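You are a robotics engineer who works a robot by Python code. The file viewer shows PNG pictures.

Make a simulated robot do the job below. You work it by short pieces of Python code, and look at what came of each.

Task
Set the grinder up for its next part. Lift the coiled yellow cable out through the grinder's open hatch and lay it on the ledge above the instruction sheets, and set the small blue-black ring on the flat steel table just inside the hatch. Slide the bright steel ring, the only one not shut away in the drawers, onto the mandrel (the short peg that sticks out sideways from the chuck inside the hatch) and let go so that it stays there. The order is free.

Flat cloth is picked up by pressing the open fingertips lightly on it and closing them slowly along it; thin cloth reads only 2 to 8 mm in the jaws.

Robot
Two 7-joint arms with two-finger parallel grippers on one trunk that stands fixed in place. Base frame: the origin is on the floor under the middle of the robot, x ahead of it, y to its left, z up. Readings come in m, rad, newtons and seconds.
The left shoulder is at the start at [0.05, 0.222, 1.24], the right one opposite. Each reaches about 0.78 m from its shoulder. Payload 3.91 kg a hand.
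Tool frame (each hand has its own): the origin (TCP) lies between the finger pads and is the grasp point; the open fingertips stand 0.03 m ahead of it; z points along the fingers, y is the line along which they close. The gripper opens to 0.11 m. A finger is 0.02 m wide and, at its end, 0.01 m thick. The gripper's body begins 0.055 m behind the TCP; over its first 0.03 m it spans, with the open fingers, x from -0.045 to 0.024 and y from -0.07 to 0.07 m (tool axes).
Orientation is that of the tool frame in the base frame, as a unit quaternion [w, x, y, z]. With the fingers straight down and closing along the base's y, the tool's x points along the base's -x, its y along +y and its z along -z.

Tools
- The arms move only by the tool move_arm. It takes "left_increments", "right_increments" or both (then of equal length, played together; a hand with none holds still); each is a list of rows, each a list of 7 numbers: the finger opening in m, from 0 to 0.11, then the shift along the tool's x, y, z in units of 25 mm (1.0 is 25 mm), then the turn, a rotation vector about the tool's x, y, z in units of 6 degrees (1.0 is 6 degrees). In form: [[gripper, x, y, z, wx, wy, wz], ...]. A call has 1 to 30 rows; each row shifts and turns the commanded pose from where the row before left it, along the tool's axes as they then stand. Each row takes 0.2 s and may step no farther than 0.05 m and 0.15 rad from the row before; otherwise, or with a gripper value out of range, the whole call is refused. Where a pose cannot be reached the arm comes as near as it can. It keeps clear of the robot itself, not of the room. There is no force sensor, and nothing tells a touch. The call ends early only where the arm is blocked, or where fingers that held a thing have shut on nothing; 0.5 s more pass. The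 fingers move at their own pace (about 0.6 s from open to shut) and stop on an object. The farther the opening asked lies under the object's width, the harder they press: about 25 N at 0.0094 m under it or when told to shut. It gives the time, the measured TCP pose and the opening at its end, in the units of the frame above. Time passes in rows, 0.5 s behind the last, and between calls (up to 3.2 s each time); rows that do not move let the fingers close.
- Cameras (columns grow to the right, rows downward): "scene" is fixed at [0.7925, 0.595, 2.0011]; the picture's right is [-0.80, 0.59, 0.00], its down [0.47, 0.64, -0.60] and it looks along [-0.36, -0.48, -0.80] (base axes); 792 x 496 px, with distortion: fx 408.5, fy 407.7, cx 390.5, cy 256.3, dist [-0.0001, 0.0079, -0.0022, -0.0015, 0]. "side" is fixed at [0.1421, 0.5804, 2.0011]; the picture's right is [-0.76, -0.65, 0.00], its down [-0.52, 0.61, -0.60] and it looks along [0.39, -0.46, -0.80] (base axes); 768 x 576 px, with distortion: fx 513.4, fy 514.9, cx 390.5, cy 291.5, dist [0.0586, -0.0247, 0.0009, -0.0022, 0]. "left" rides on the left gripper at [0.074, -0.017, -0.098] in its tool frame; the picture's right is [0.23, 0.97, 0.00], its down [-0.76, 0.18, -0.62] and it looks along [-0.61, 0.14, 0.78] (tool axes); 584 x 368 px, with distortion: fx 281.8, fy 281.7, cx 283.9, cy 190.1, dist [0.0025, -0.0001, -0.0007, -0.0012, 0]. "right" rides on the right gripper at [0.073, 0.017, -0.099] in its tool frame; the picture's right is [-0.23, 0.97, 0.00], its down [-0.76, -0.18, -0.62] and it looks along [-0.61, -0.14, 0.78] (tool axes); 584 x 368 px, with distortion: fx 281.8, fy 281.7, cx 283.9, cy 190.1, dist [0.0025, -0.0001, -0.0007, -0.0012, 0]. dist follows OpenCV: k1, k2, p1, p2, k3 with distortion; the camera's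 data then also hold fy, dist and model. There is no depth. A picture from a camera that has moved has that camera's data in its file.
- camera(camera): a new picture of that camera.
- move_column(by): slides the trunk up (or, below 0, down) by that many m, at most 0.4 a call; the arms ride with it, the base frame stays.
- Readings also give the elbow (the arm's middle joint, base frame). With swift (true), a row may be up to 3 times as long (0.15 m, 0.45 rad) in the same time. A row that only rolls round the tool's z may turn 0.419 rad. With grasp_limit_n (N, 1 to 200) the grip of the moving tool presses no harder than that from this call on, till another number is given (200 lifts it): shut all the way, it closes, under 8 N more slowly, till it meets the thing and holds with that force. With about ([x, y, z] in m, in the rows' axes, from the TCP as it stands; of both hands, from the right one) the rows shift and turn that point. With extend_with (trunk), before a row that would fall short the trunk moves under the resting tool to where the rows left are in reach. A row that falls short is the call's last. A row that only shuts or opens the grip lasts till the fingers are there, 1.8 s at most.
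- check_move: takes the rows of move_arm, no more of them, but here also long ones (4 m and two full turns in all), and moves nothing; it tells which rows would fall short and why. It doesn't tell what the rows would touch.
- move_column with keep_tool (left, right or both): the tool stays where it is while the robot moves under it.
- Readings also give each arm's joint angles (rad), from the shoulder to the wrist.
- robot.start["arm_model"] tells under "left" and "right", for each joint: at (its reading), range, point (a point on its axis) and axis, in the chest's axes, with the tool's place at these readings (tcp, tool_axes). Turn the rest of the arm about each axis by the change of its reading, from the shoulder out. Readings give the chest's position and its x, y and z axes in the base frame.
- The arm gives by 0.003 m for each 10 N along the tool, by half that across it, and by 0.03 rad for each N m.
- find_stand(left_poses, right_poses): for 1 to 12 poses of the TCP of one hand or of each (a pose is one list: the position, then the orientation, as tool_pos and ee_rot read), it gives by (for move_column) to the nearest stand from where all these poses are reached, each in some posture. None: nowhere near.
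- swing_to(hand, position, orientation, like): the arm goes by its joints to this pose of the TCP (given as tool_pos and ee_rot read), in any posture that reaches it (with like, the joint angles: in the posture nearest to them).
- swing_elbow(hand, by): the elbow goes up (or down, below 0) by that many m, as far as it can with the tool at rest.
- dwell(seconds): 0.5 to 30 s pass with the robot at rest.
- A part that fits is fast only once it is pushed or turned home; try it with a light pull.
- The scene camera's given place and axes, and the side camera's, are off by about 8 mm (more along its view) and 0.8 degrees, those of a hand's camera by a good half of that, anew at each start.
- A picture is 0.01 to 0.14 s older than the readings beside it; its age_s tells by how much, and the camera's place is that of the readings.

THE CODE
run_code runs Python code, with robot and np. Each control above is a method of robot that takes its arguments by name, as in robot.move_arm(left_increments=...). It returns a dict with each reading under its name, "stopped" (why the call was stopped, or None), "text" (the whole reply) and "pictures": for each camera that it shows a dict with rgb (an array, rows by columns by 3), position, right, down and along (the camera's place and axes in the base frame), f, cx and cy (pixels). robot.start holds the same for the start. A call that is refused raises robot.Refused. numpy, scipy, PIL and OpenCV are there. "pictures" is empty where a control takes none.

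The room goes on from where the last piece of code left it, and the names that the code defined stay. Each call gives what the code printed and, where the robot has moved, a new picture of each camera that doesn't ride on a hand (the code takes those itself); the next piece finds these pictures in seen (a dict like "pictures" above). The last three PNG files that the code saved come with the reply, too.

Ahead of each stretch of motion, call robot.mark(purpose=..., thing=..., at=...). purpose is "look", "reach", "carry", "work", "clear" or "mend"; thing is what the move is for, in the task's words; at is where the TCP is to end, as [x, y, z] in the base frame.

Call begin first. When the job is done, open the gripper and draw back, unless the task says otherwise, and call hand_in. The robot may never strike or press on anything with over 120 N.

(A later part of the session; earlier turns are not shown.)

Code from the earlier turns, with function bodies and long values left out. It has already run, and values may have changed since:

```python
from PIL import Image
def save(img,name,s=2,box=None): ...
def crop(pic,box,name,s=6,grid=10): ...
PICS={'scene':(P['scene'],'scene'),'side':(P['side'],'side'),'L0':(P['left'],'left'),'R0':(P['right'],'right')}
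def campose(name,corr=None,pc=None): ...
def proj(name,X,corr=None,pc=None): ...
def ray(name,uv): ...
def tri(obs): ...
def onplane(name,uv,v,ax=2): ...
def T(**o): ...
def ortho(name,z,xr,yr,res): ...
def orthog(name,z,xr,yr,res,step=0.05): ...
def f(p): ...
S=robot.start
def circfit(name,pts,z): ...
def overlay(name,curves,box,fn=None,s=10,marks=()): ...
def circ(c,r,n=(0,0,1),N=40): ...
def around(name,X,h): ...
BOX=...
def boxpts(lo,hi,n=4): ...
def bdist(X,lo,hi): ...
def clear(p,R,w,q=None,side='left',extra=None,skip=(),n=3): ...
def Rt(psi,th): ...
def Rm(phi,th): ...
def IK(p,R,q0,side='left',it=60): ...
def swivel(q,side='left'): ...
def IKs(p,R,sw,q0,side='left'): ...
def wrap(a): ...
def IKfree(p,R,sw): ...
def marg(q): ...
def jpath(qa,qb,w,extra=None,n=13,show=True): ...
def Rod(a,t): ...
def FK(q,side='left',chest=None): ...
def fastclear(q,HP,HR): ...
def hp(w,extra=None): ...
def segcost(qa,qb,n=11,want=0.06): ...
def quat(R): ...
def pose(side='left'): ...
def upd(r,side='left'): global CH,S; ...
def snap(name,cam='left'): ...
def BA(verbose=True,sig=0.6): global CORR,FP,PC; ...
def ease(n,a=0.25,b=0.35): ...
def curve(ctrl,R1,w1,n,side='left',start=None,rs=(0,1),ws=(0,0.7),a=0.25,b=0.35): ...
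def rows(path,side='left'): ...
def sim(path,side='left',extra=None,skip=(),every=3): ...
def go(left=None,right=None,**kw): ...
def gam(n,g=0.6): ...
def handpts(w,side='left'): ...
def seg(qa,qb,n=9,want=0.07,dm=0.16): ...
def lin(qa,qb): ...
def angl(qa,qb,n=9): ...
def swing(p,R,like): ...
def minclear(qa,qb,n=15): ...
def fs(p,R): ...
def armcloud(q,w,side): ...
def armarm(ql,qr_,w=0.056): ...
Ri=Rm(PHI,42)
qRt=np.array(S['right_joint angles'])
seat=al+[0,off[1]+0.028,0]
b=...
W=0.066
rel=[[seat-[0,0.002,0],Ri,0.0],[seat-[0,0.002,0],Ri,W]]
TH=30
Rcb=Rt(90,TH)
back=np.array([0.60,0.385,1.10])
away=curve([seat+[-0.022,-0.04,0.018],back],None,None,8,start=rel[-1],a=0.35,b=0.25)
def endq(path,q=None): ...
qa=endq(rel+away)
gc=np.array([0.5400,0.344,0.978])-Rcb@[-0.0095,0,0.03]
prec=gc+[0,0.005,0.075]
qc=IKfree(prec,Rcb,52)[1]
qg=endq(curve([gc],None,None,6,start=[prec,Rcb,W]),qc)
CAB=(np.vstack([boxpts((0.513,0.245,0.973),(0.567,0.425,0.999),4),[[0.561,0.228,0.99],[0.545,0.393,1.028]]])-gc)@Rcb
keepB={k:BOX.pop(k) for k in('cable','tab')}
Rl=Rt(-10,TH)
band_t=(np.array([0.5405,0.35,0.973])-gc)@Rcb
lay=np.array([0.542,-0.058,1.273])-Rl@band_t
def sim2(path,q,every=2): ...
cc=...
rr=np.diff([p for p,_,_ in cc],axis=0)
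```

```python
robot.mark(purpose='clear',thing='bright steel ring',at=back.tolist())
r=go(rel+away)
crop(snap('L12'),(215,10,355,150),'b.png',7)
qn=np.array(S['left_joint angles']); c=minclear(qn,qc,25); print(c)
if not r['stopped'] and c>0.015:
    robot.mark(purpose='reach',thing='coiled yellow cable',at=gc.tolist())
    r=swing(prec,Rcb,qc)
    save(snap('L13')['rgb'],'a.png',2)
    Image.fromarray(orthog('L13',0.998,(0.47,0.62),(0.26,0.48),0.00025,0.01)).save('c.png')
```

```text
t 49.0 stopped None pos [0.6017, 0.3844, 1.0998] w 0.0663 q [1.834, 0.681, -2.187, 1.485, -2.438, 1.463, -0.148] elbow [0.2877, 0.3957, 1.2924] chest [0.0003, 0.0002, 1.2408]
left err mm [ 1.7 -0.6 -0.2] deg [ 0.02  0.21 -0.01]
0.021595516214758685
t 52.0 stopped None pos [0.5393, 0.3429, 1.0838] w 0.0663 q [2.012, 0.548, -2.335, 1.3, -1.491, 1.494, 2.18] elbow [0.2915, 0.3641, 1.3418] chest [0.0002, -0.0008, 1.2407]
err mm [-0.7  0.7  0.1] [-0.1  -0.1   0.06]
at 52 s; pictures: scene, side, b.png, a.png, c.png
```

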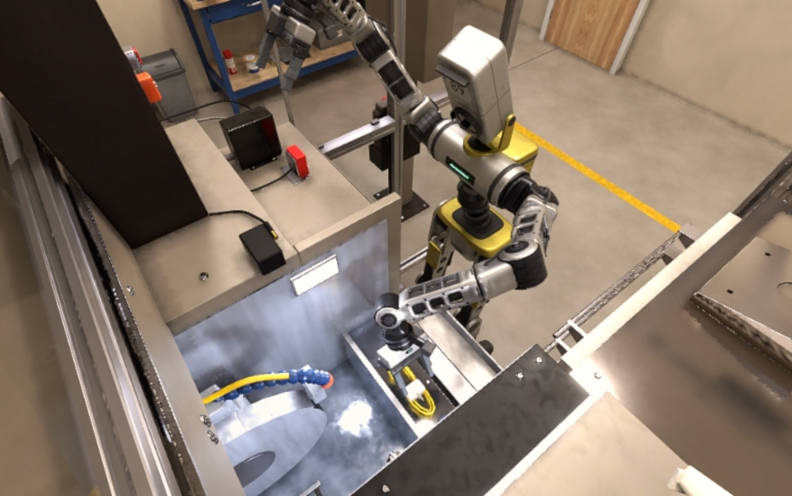

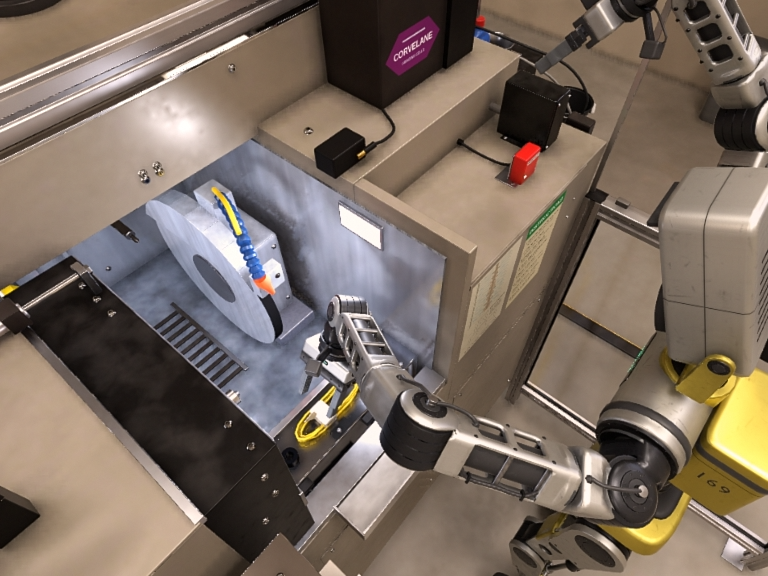

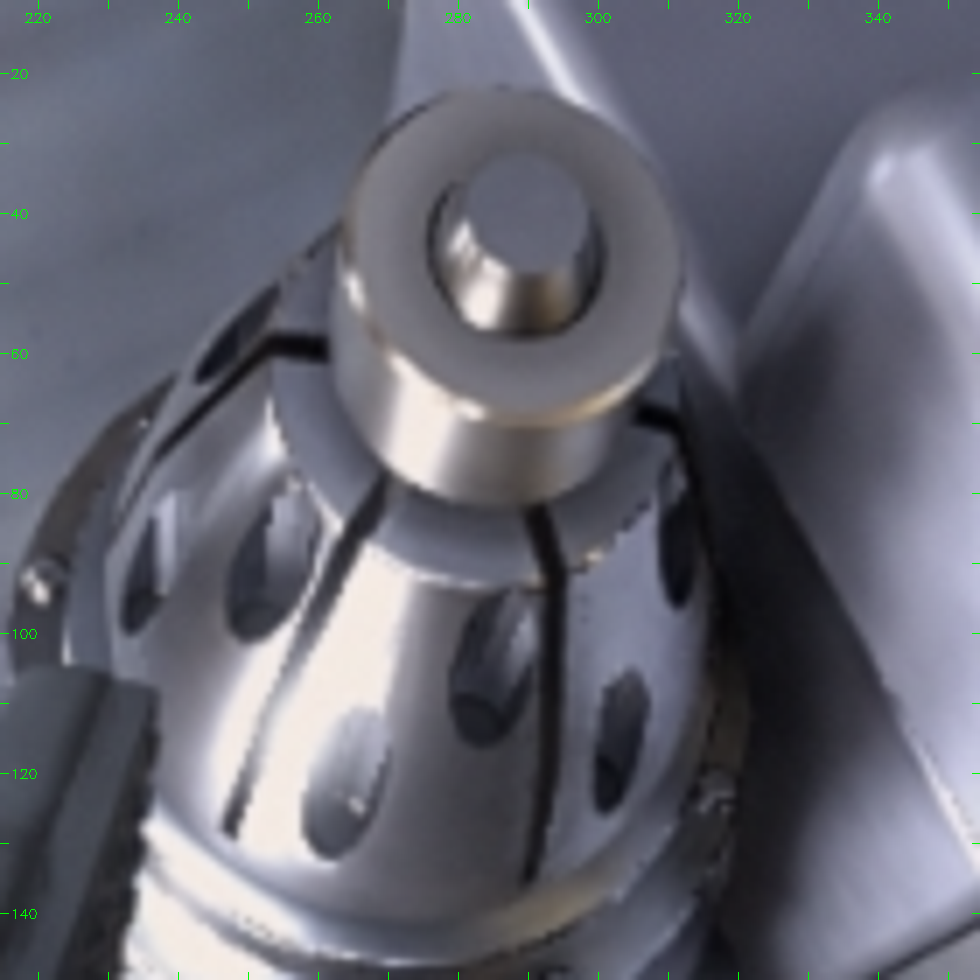

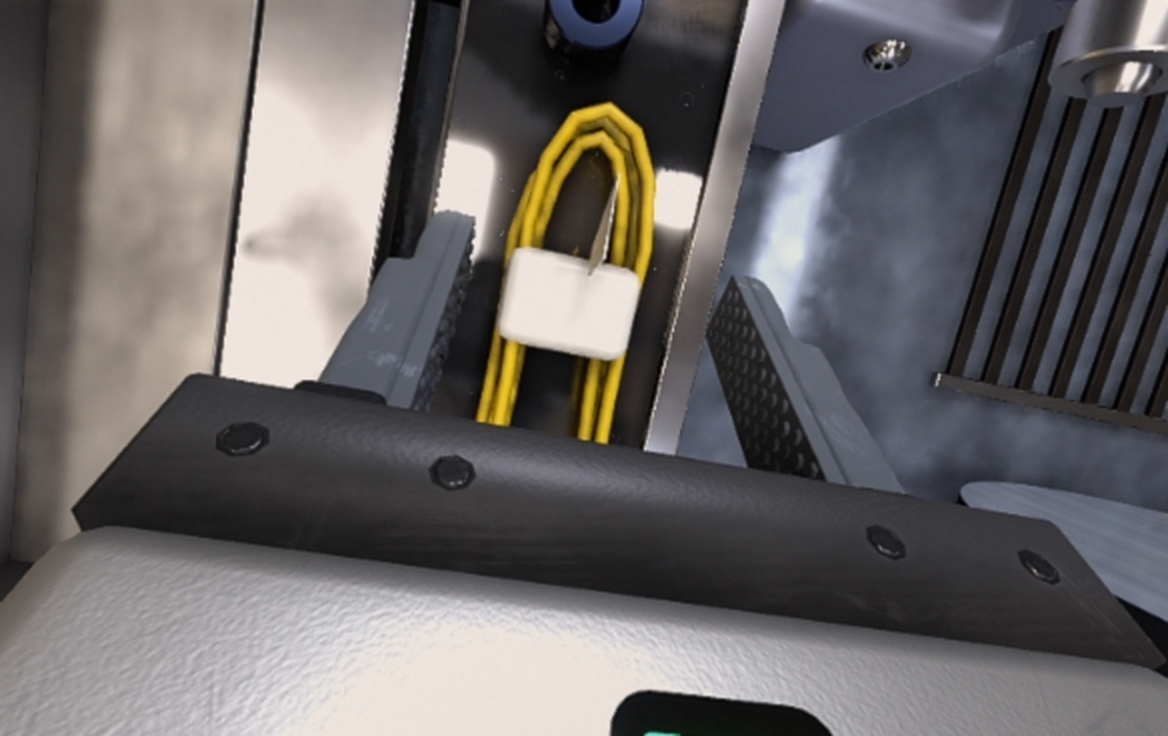

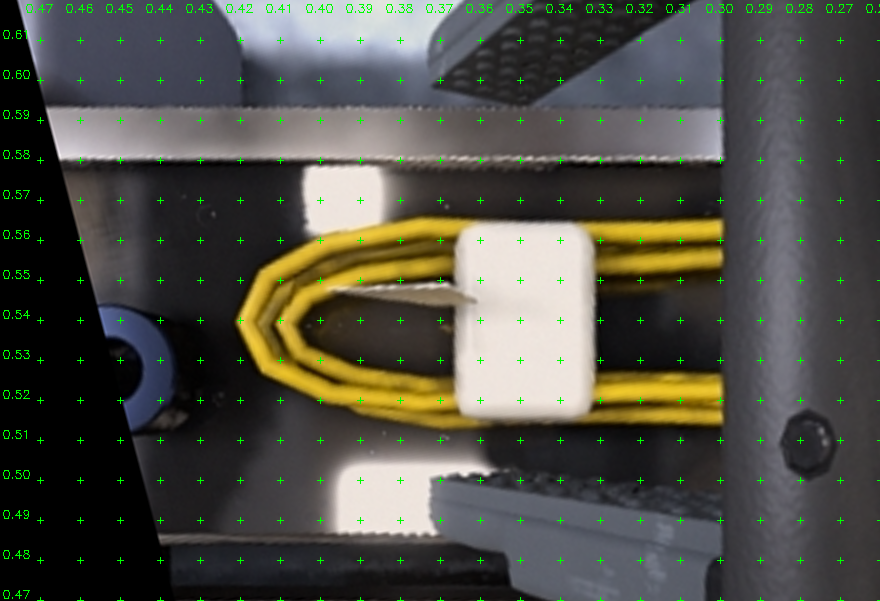

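```python
gc=np.array([0.5400,0.341,0.978])-Rcb@[-0.0095,0,0.03]
robot.mark(purpose='reach',thing='coiled yellow cable',at=gc.tolist())
r=go(curve([gc+[0,0,0.04],gc],None,None,7)+[[gc,Rcb,0.0]])
save(snap('L14')['rgb'],'a.png',2)
for k in('cable','tab'): BOX.pop(k)
CAB=(np.vstack([boxpts((0.513,0.245,0.973),(0.567,0.425,0.999),4),[[0.561,0.228,0.99],[0.545,0.393,1.028]]])-gc)@Rcb
band_t=(np.array([0.540,0.349,0.973])-gc)@Rcb; Rl=Rt(-12,TH)
lay=np.array([0.542,-0.058,1.273])-Rl@band_t; print(lay)
cc=curve([gc+[0,0,0.28],[0.50,0.36,1.48],[0.43,0.24,1.53],[0.41,-0.03,1.53],lay+[-0.035,0,0.15],lay+[0,0,0.025]],Rl,None,30,rs=(0.07,0.6),a=0.17,b=0.2)
sim2(cc,np.array(S['left_joint angles']))
print(robot.check_move(left_increments=rows(cc))['text'])
```

```text
t 54.6 stopped None pos [0.5386, 0.3344, 1.0093] w 0.0513 q [1.765, 0.579, -2.155, 1.276, -1.686, 1.491, 2.258] elbow [0.3066, 0.3727, 1.2805] chest [0.0002, -0.0007, 1.2404]
left err mm [-1.4  0.2  0.6] deg [ 0.08  0.12 -0.14]
[ 0.5276 -0.0549  1.3087]
0 [0.54 0.33 1.01] [ 1.77  0.58 -2.15  1.28 -1.68  1.49  2.26] 0.0 [(0.004, 'load', 'table'), (0.007, 'f1', 'lip')] 0.5
2 [0.54 0.33 1.04] [ 1.83  0.59 -2.14  1.3  -1.67  1.54  2.23] 0.0 [(0.019, 'load', 'dark'), (0.032, 'load', 'lip')] 0.48
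4 [0.54 0.33 1.1 ] [ 1.95  0.64 -2.12  1.37 -1.66  1.6   2.12] 0.0 [(0.069, 'load', 'dark'), (0.076, 'load', 'door')] 0.45
6 [0.53 0.33 1.17] [ 2.11  0.72 -2.08  1.48 -1.67  1.62  1.85] 0.0 [(0.074, 'load', 'door'), (0.085, 'wrist', 'wall')] 0.42
8 [0.53 0.33 1.24] [ 2.25  0.78 -2.02  1.52 -1.63  1.64  1.54] 0.0 [(0.083, 'load', 'door'), (0.094, 'upper', 'cab')] 0.4
10 [0.51 0.32 1.31] [ 2.36  0.8  -1.93  1.49 -1.56  1.68  1.22] 0.0 [(0.095, 'load', 'nozzle'), (0.104, 'upper', 'cab')] 0.4
12 [0.5  0.3  1.38] [ 2.44  0.76 -1.84  1.4  -1.45  1.72  0.92] 0.0 [(0.1, 'load', 'nozzle'), (0.114, 'body', 'wall')] 0.39
14 [0.48 0.26 1.44] [ 2.49  0.68 -1.74  1.29 -1.34  1.77  0.68] 0.0 [(0.115, 'f1b', 'wall'), (0.116, 'body', 'wall')] 0.37
16 [0.46 0.2  1.47] [ 2.5   0.56 -1.64  1.17 -1.23  1.79  0.5 ] 0.0 [(0.072, 'load', 'wall'), (0.079, 'f1', 'wall')] 0.31
18 [0.45 0.13 1.49] [ 2.52  0.38 -1.62  1.08 -1.19  1.79  0.57] 0.0 [(0.069, 'load', 'wall'), (0.074, 'f1', 'wall')] 0.24
20 [0.46 0.05 1.48] [ 2.51  0.2  -1.61  0.98 -1.18  1.76  0.65] 0.0 [(0.064, 'load', 'wall'), (0.069, 'f2', 'wall')] 0.17
22 [ 0.47 -0.01  1.46] [ 2.45  0.04 -1.63  0.89 -1.19  1.69  0.7 ] 0.0 [(0.056, 'load', 'wall'), (0.066, 'f2', 'wall')] 0.11
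24 [ 0.5  -0.05  1.4 ] [ 2.36 -0.03 -1.67  0.9  -1.23  1.58  0.75] 0.0 [(0.052, 'load', 'step'), (0.07, 'body', 'wall')] 0.08
26 [ 0.52 -0.05  1.36] [ 2.29 -0.02 -1.7   0.97 -1.27  1.49  0.8 ] 0.0 [(0.033, 'load', 'step'), (0.052, 'load', 'ledge')] 0.09
28 [ 0.53 -0.05  1.34] [ 2.25 -0.01 -1.72  1.02 -1.29  1.44  0.83] 0.0 [(0.026, 'load', 'step'), (0.029, 'load', 'ledge')] 0.1
29 [ 0.53 -0.05  1.33] [ 2.25 -0.01 -1.73  1.03 -1.29  1.43  0.83] 0.0 [(0.025, 'load', 'step'), (0.026, 'load', 'ledge')] 0.1
every row is in reach
at 55 s; pictures: scene, side, a.png
```

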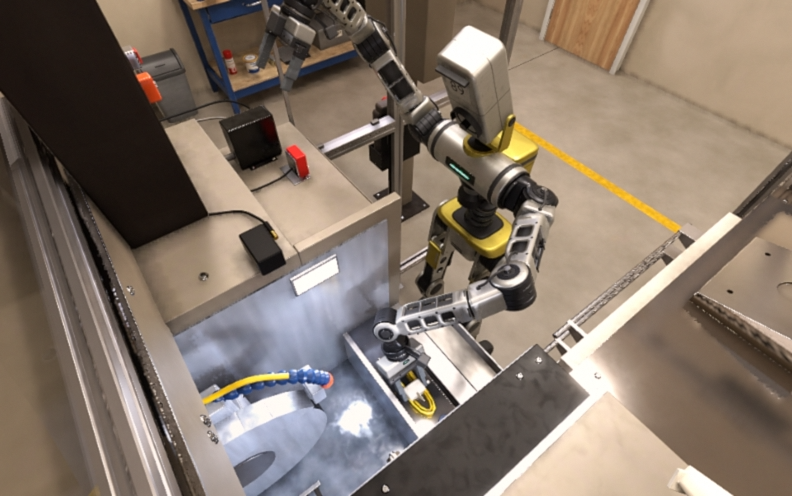

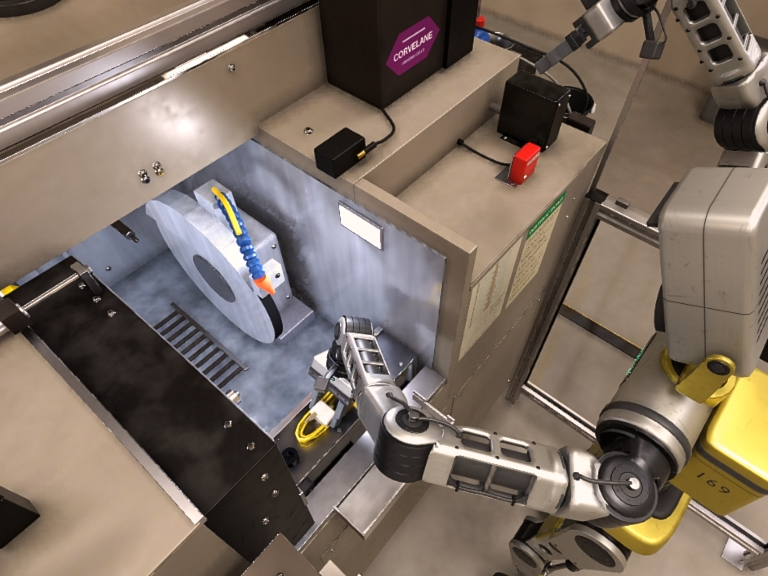

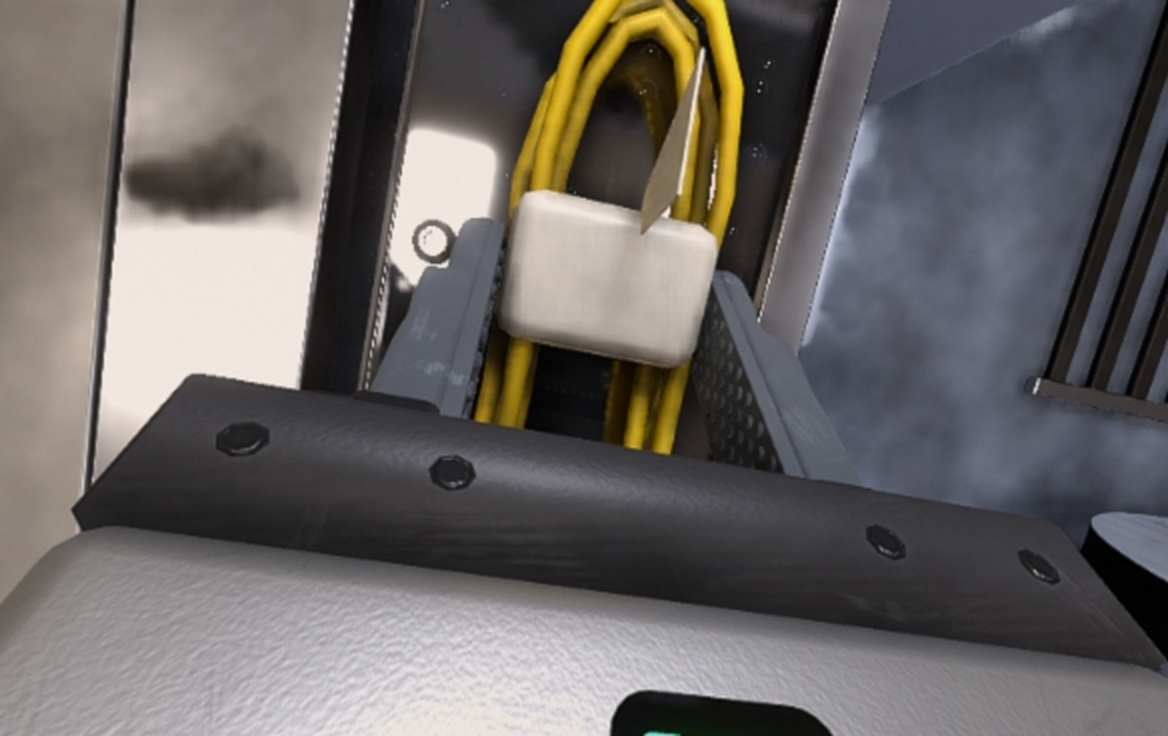

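```python
over=np.array([0.50,-0.05,1.405])
cc=curve([gc+[0,0,0.28],[0.50,0.36,1.48],[0.43,0.24,1.52],[0.42,0.0,1.52],over+[-0.03,0.005,0.08],over],Rl,None,28,rs=(0.08,0.66),a=0.2,b=0.2)
sim2(cc,np.array(S['left_joint angles']),every=3)
ck=robot.check_move(left_increments=rows(cc))['text']; print(ck); assert 'every row' in ck
q=np.array(S['left_joint angles']); cl=[]
for p,R,w in cc: q,_=IK(p,R,q); cl.append(clear(p,R,0.052,q,extra=CAB,n=1)[0][0])
assert min(cl[5:])>0.04
robot.mark(purpose='carry',thing='coiled yellow cable',at=lay.tolist())
r=go(cc)
snap('L15'); Image.fromarray(np.hstack([PICS[n][0]['rgb'][:250,150:450] for n in('L14','L15')])).resize((1500,625)).save('a.png')
dn=curve([lay+[0,0,0.05],lay],None,None,9); q=sim2(dn,np.array(S['left_joint angles']))
print(clear(lay,Rl,0.07,q,skip=('f1','f2','f1b','f2b')))
```

```text
0 [0.54 0.33 1.01] [ 1.77  0.58 -2.15  1.28 -1.69  1.49  2.26] 0.0 [(0.003, 'load', 'table'), (0.007, 'f1', 'lip')] 0.5
3 [0.54 0.33 1.06] [ 1.87  0.6  -2.13  1.3  -1.65  1.58  2.22] 0.0 [(0.035, 'load', 'dark'), (0.052, 'load', 'lip')] 0.47
6 [0.53 0.33 1.16] [ 2.09  0.7  -2.09  1.46 -1.66  1.63  1.89] 0.0 [(0.074, 'load', 'door'), (0.084, 'wrist', 'wall')] 0.42
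9 [0.52 0.33 1.27] [ 2.3   0.78 -1.98  1.51 -1.61  1.67  1.42] 0.0 [(0.09, 'load', 'door'), (0.1, 'upper', 'cab')] 0.4
12 [0.5  0.3  1.38] [ 2.44  0.76 -1.85  1.4  -1.47  1.73  0.97] 0.0 [(0.1, 'load', 'nozzle'), (0.114, 'body', 'wall')] 0.39
15 [0.47 0.23 1.46] [ 2.51  0.61 -1.7   1.23 -1.29  1.79  0.63] 0.0 [(0.097, 'f1', 'wall'), (0.104, 'f1b', 'wall')] 0.34
18 [0.45 0.13 1.49] [ 2.52  0.38 -1.61  1.08 -1.19  1.8   0.57] 0.0 [(0.072, 'load', 'wall'), (0.076, 'f1', 'wall')] 0.24
21 [0.46 0.02 1.48] [ 2.5   0.08 -1.6   0.88 -1.18  1.76  0.66] 0.0 [(0.069, 'load', 'wall'), (0.073, 'f2', 'wall')] 0.13
24 [ 0.49 -0.05  1.43] [ 2.4  -0.07 -1.64  0.81 -1.21  1.64  0.71] 0.0 [(0.066, 'load', 'step'), (0.078, 'load', 'wall')] 0.08
27 [ 0.5  -0.05  1.4 ] [ 2.36 -0.05 -1.66  0.88 -1.23  1.58  0.75] 0.0 [(0.053, 'load', 'step'), (0.074, 'body', 'wall')] 0.08
every row is in reach
t 60.6 stopped None pos [0.5007, -0.0499, 1.4046] w 0.0509 q [2.349, -0.054, -1.646, 0.873, -1.251, 1.595, 0.754] elbow [0.2593, 0.1884, 1.4463] chest [0.0003, -0.0008, 1.2405]
left err mm [ 0.7  0.1 -0.4] deg [0.3  0.14 0.31]
0 [ 0.5  -0.05  1.4 ] [ 2.34 -0.05 -1.65  0.89 -1.25  1.58  0.76] 0.0 [(0.051, 'load', 'step'), (0.071, 'body', 'wall')] 0.08
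2 [ 0.51 -0.05  1.38] [ 2.3  -0.03 -1.67  0.93 -1.27  1.53  0.78] 0.0 [(0.039, 'load', 'step'), (0.058, 'body', 'wall')] 0.09
4 [ 0.52 -0.05  1.35] [ 2.26 -0.01 -1.69  1.   -1.3   1.47  0.82] 0.0 [(0.029, 'load', 'step'), (0.04, 'load', 'ledge')] 0.1
6 [ 0.53 -0.05  1.32] [ 2.22  0.01 -1.72  1.09 -1.33  1.42  0.87] 0.0 [(0.011, 'load', 'ledge'), (0.016, 'f1', 'ledge')] 0.11
8 [ 0.53 -0.05  1.31] [ 2.21  0.02 -1.73  1.12 -1.34  1.4   0.89] 0.0 [(0.001, 'load', 'ledge'), (0.006, 'f1', 'ledge')] 0.11
[(0.024, 'fore', 'wall'), (0.048, 'body', 'wall'), (0.071, 'body', 'ledge')]
at 61 s; pictures: scene, side, a.png
```

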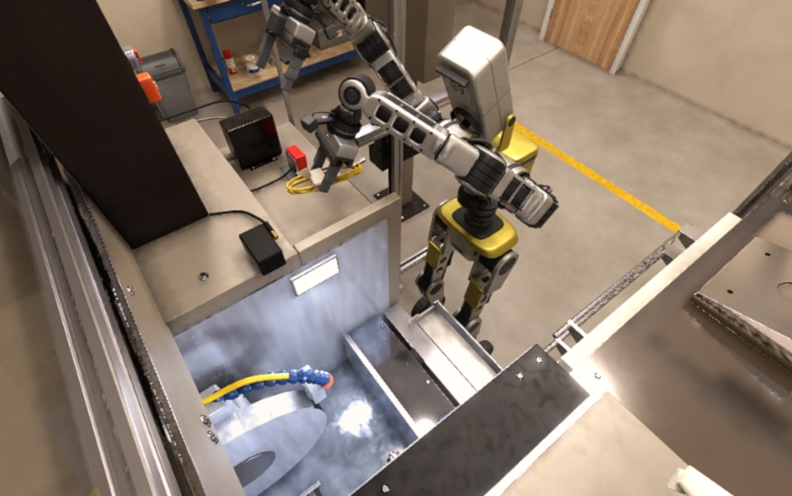

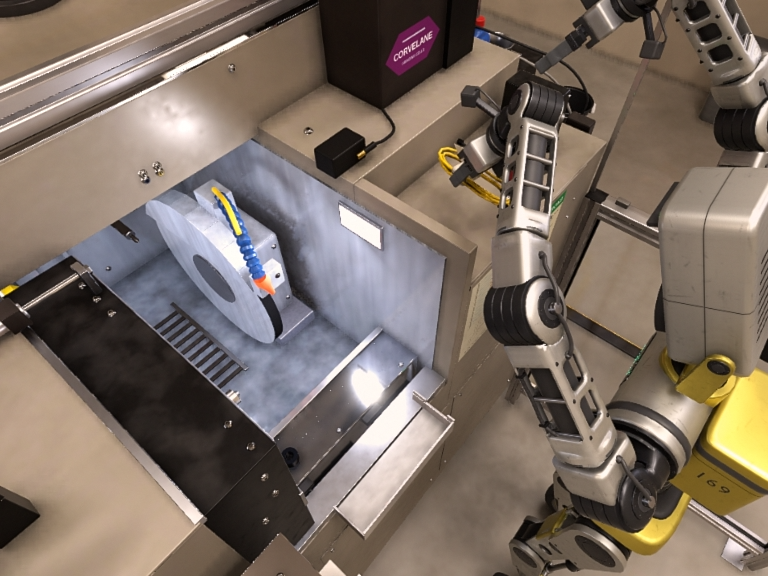

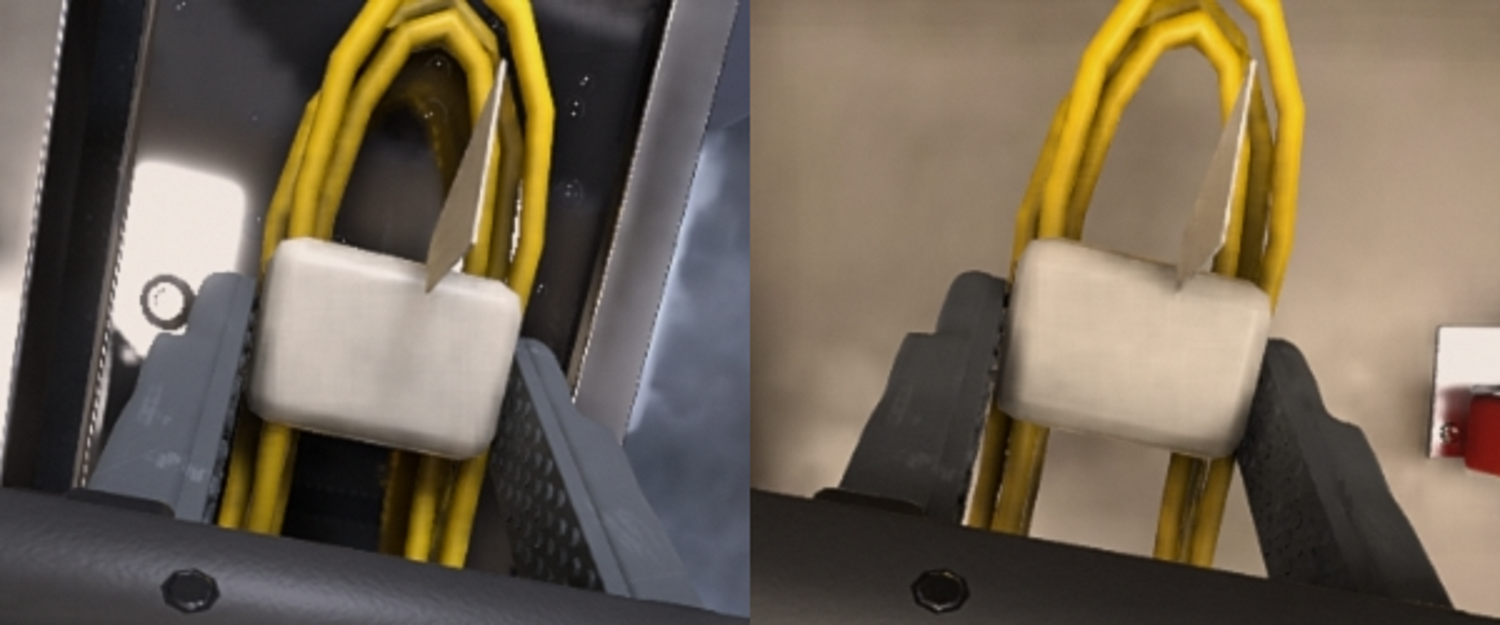

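```python
Rl2=Rt(-7,TH); lay=np.array([0.539,-0.072,1.273])-Rl2@band_t
dn=curve([lay+[0,0,0.05],lay],Rl2,None,10,rs=(0,0.7),b=0.5); q=sim2(dn,np.array(S['left_joint angles']),3)
c=clear(lay,Rl2,0.08,q,skip=('f1','f2','f1b','f2b')); print(c); assert c[0][0]>0.028
fin=np.array([0.455,-0.045,1.43])
op=[[lay,Rl2,0.085]]; rt=curve([lay+[-0.01,0,0.07],fin],None,None,9,start=op[0]); sim2(rt,q,4)
robot.mark(purpose='carry',thing='coiled yellow cable',at=lay.tolist())
r=go(dn); snap('L16')
if not r['stopped']:
    robot.mark(purpose='clear',thing='coiled yellow cable',at=fin.tolist())
    r=go(op+rt)
save(snap('L17')['rgb'],'a.png',2)
crop(snap('side6','side'),(200,360,340,490),'b.png',8)
save(snap('R4','right')['rgb'],'c.png',2)
```

```text
0 [ 0.5  -0.05  1.4 ] [ 2.35 -0.05 -1.65  0.88 -1.25  1.59  0.76] 0.0 [(0.051, 'load', 'step'), (0.072, 'body', 'wall')] 0.08
3 [ 0.52 -0.06  1.36] [ 2.29 -0.08 -1.69  0.91 -1.29  1.52  0.85] 0.0 [(0.037, 'load', 'step'), (0.057, 'load', 'ledge')] 0.08
6 [ 0.52 -0.07  1.32] [ 2.24 -0.07 -1.73  1.01 -1.32  1.45  0.94] 0.0 [(0.016, 'load', 'ledge'), (0.02, 'f1', 'ledge')] 0.08
9 [ 0.52 -0.07  1.31] [ 2.22 -0.05 -1.75  1.05 -1.34  1.43  0.98] 0.0 [(0.001, 'load', 'ledge'), (0.006, 'f1', 'ledge')] 0.09
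[(0.029, 'fore', 'wall'), (0.063, 'body', 'red'), (0.069, 'body', 'wall')]
0 [ 0.52 -0.07  1.31] [ 2.23 -0.06 -1.74  1.04 -1.33  1.43  0.97] 0.0 [(0.006, 'load', 'ledge'), (0.011, 'f1', 'ledge')] 0.09
4 [ 0.49 -0.06  1.39] [ 2.36 -0.06 -1.67  0.94 -1.26  1.59  0.89] 0.0 [(0.062, 'load', 'step'), (0.074, 'body', 'wall')] 0.07
8 [ 0.46 -0.04  1.43] [ 2.45 -0.01 -1.62  0.98 -1.21  1.67  0.91] 0.0 [(0.086, 'f2b', 'wall'), (0.087, 'f2', 'wall')] 0.08
t 62.9 stopped None pos [0.5232, -0.07, 1.308] w 0.0509 q [2.218, -0.051, -1.74, 1.056, -1.346, 1.426, 0.976] elbow [0.288, 0.1878, 1.4162] chest [0.0003, -0.0007, 1.2405]
left err mm [-1.1  0.2 -0.7] deg [-0.08 -0.07 -0.26]
t 65.5 stopped None pos [0.455, -0.0454, 1.4314] w 0.0854 q [2.438, -0.016, -1.604, 0.981, -1.227, 1.676, 0.913] elbow [0.2426, 0.1969, 1.4673] chest [0.0002, -0.0006, 1.2405]
left err mm [ 0.  -0.4  1.4] deg [-0.11 -0.07 -0.15]
at 65 s; pictures: scene, side, a.png, b.png, c.png
```

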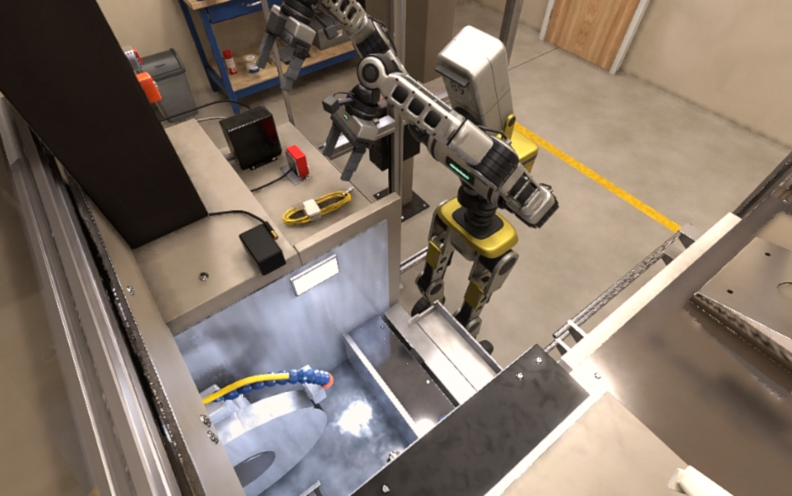

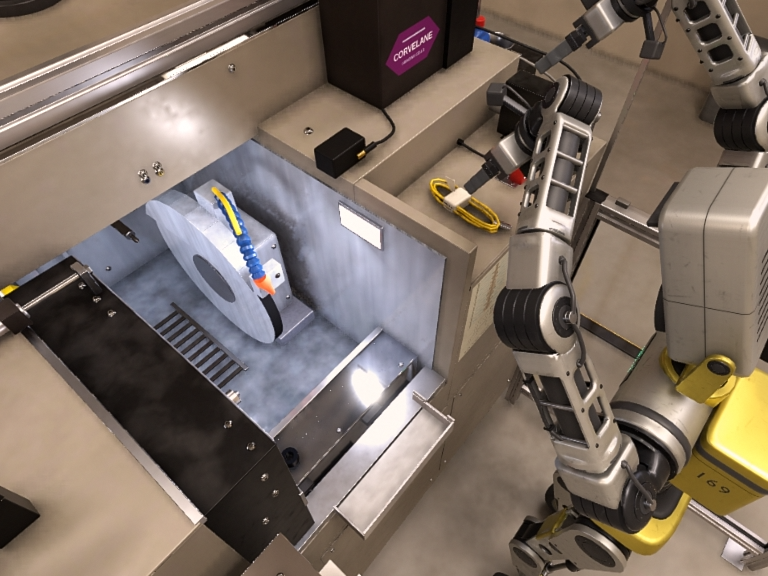

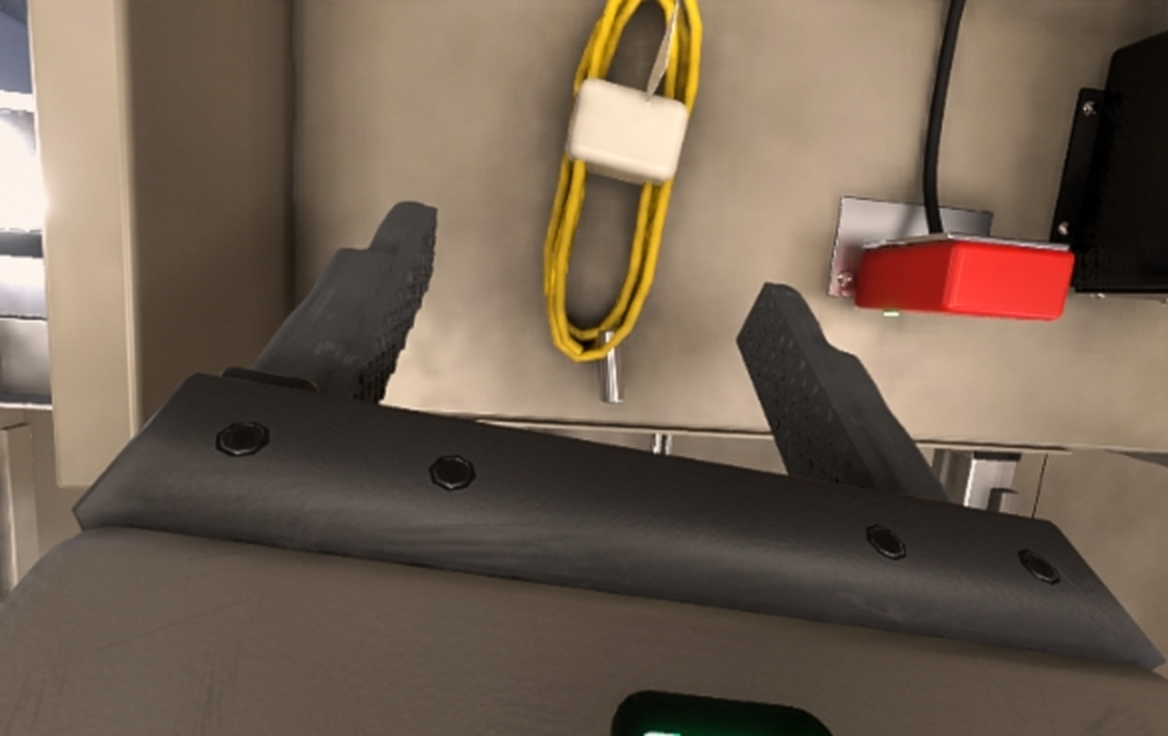

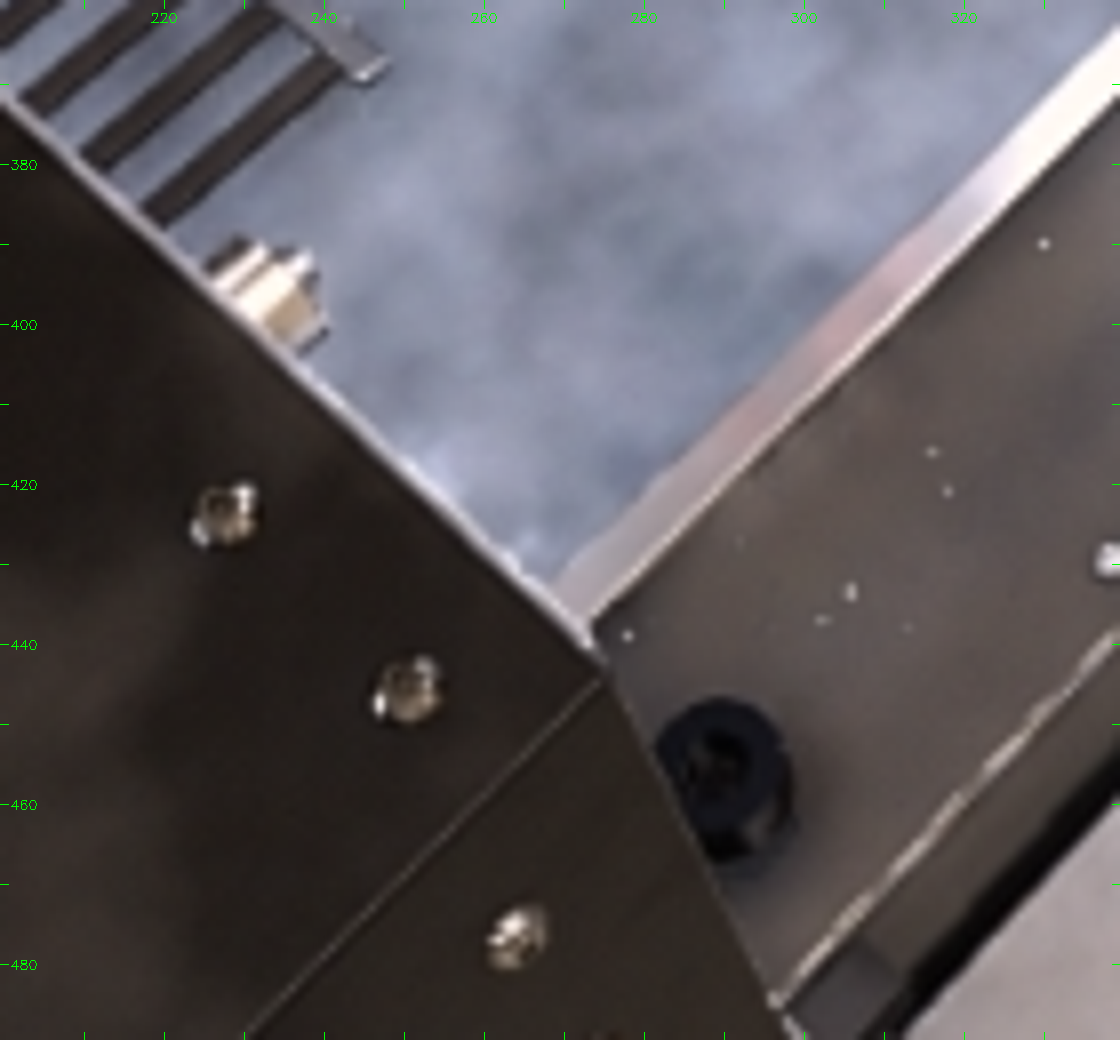

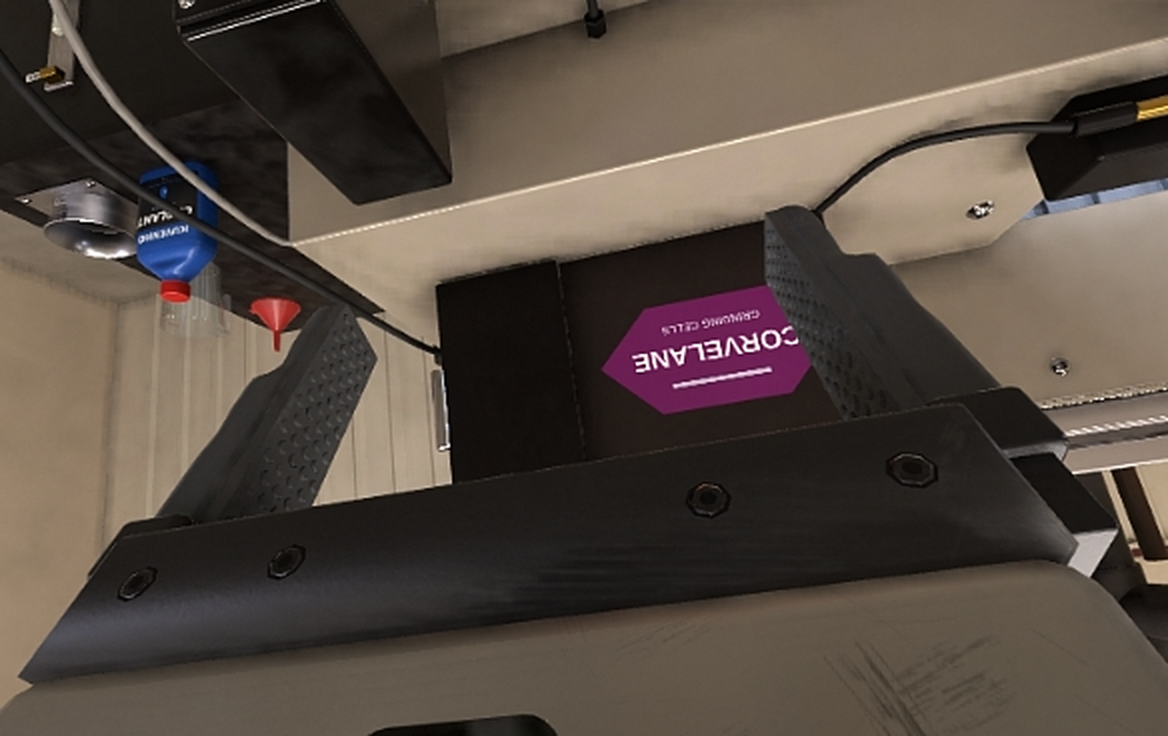

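Request:
hand_in()

```text
Handed in.
```

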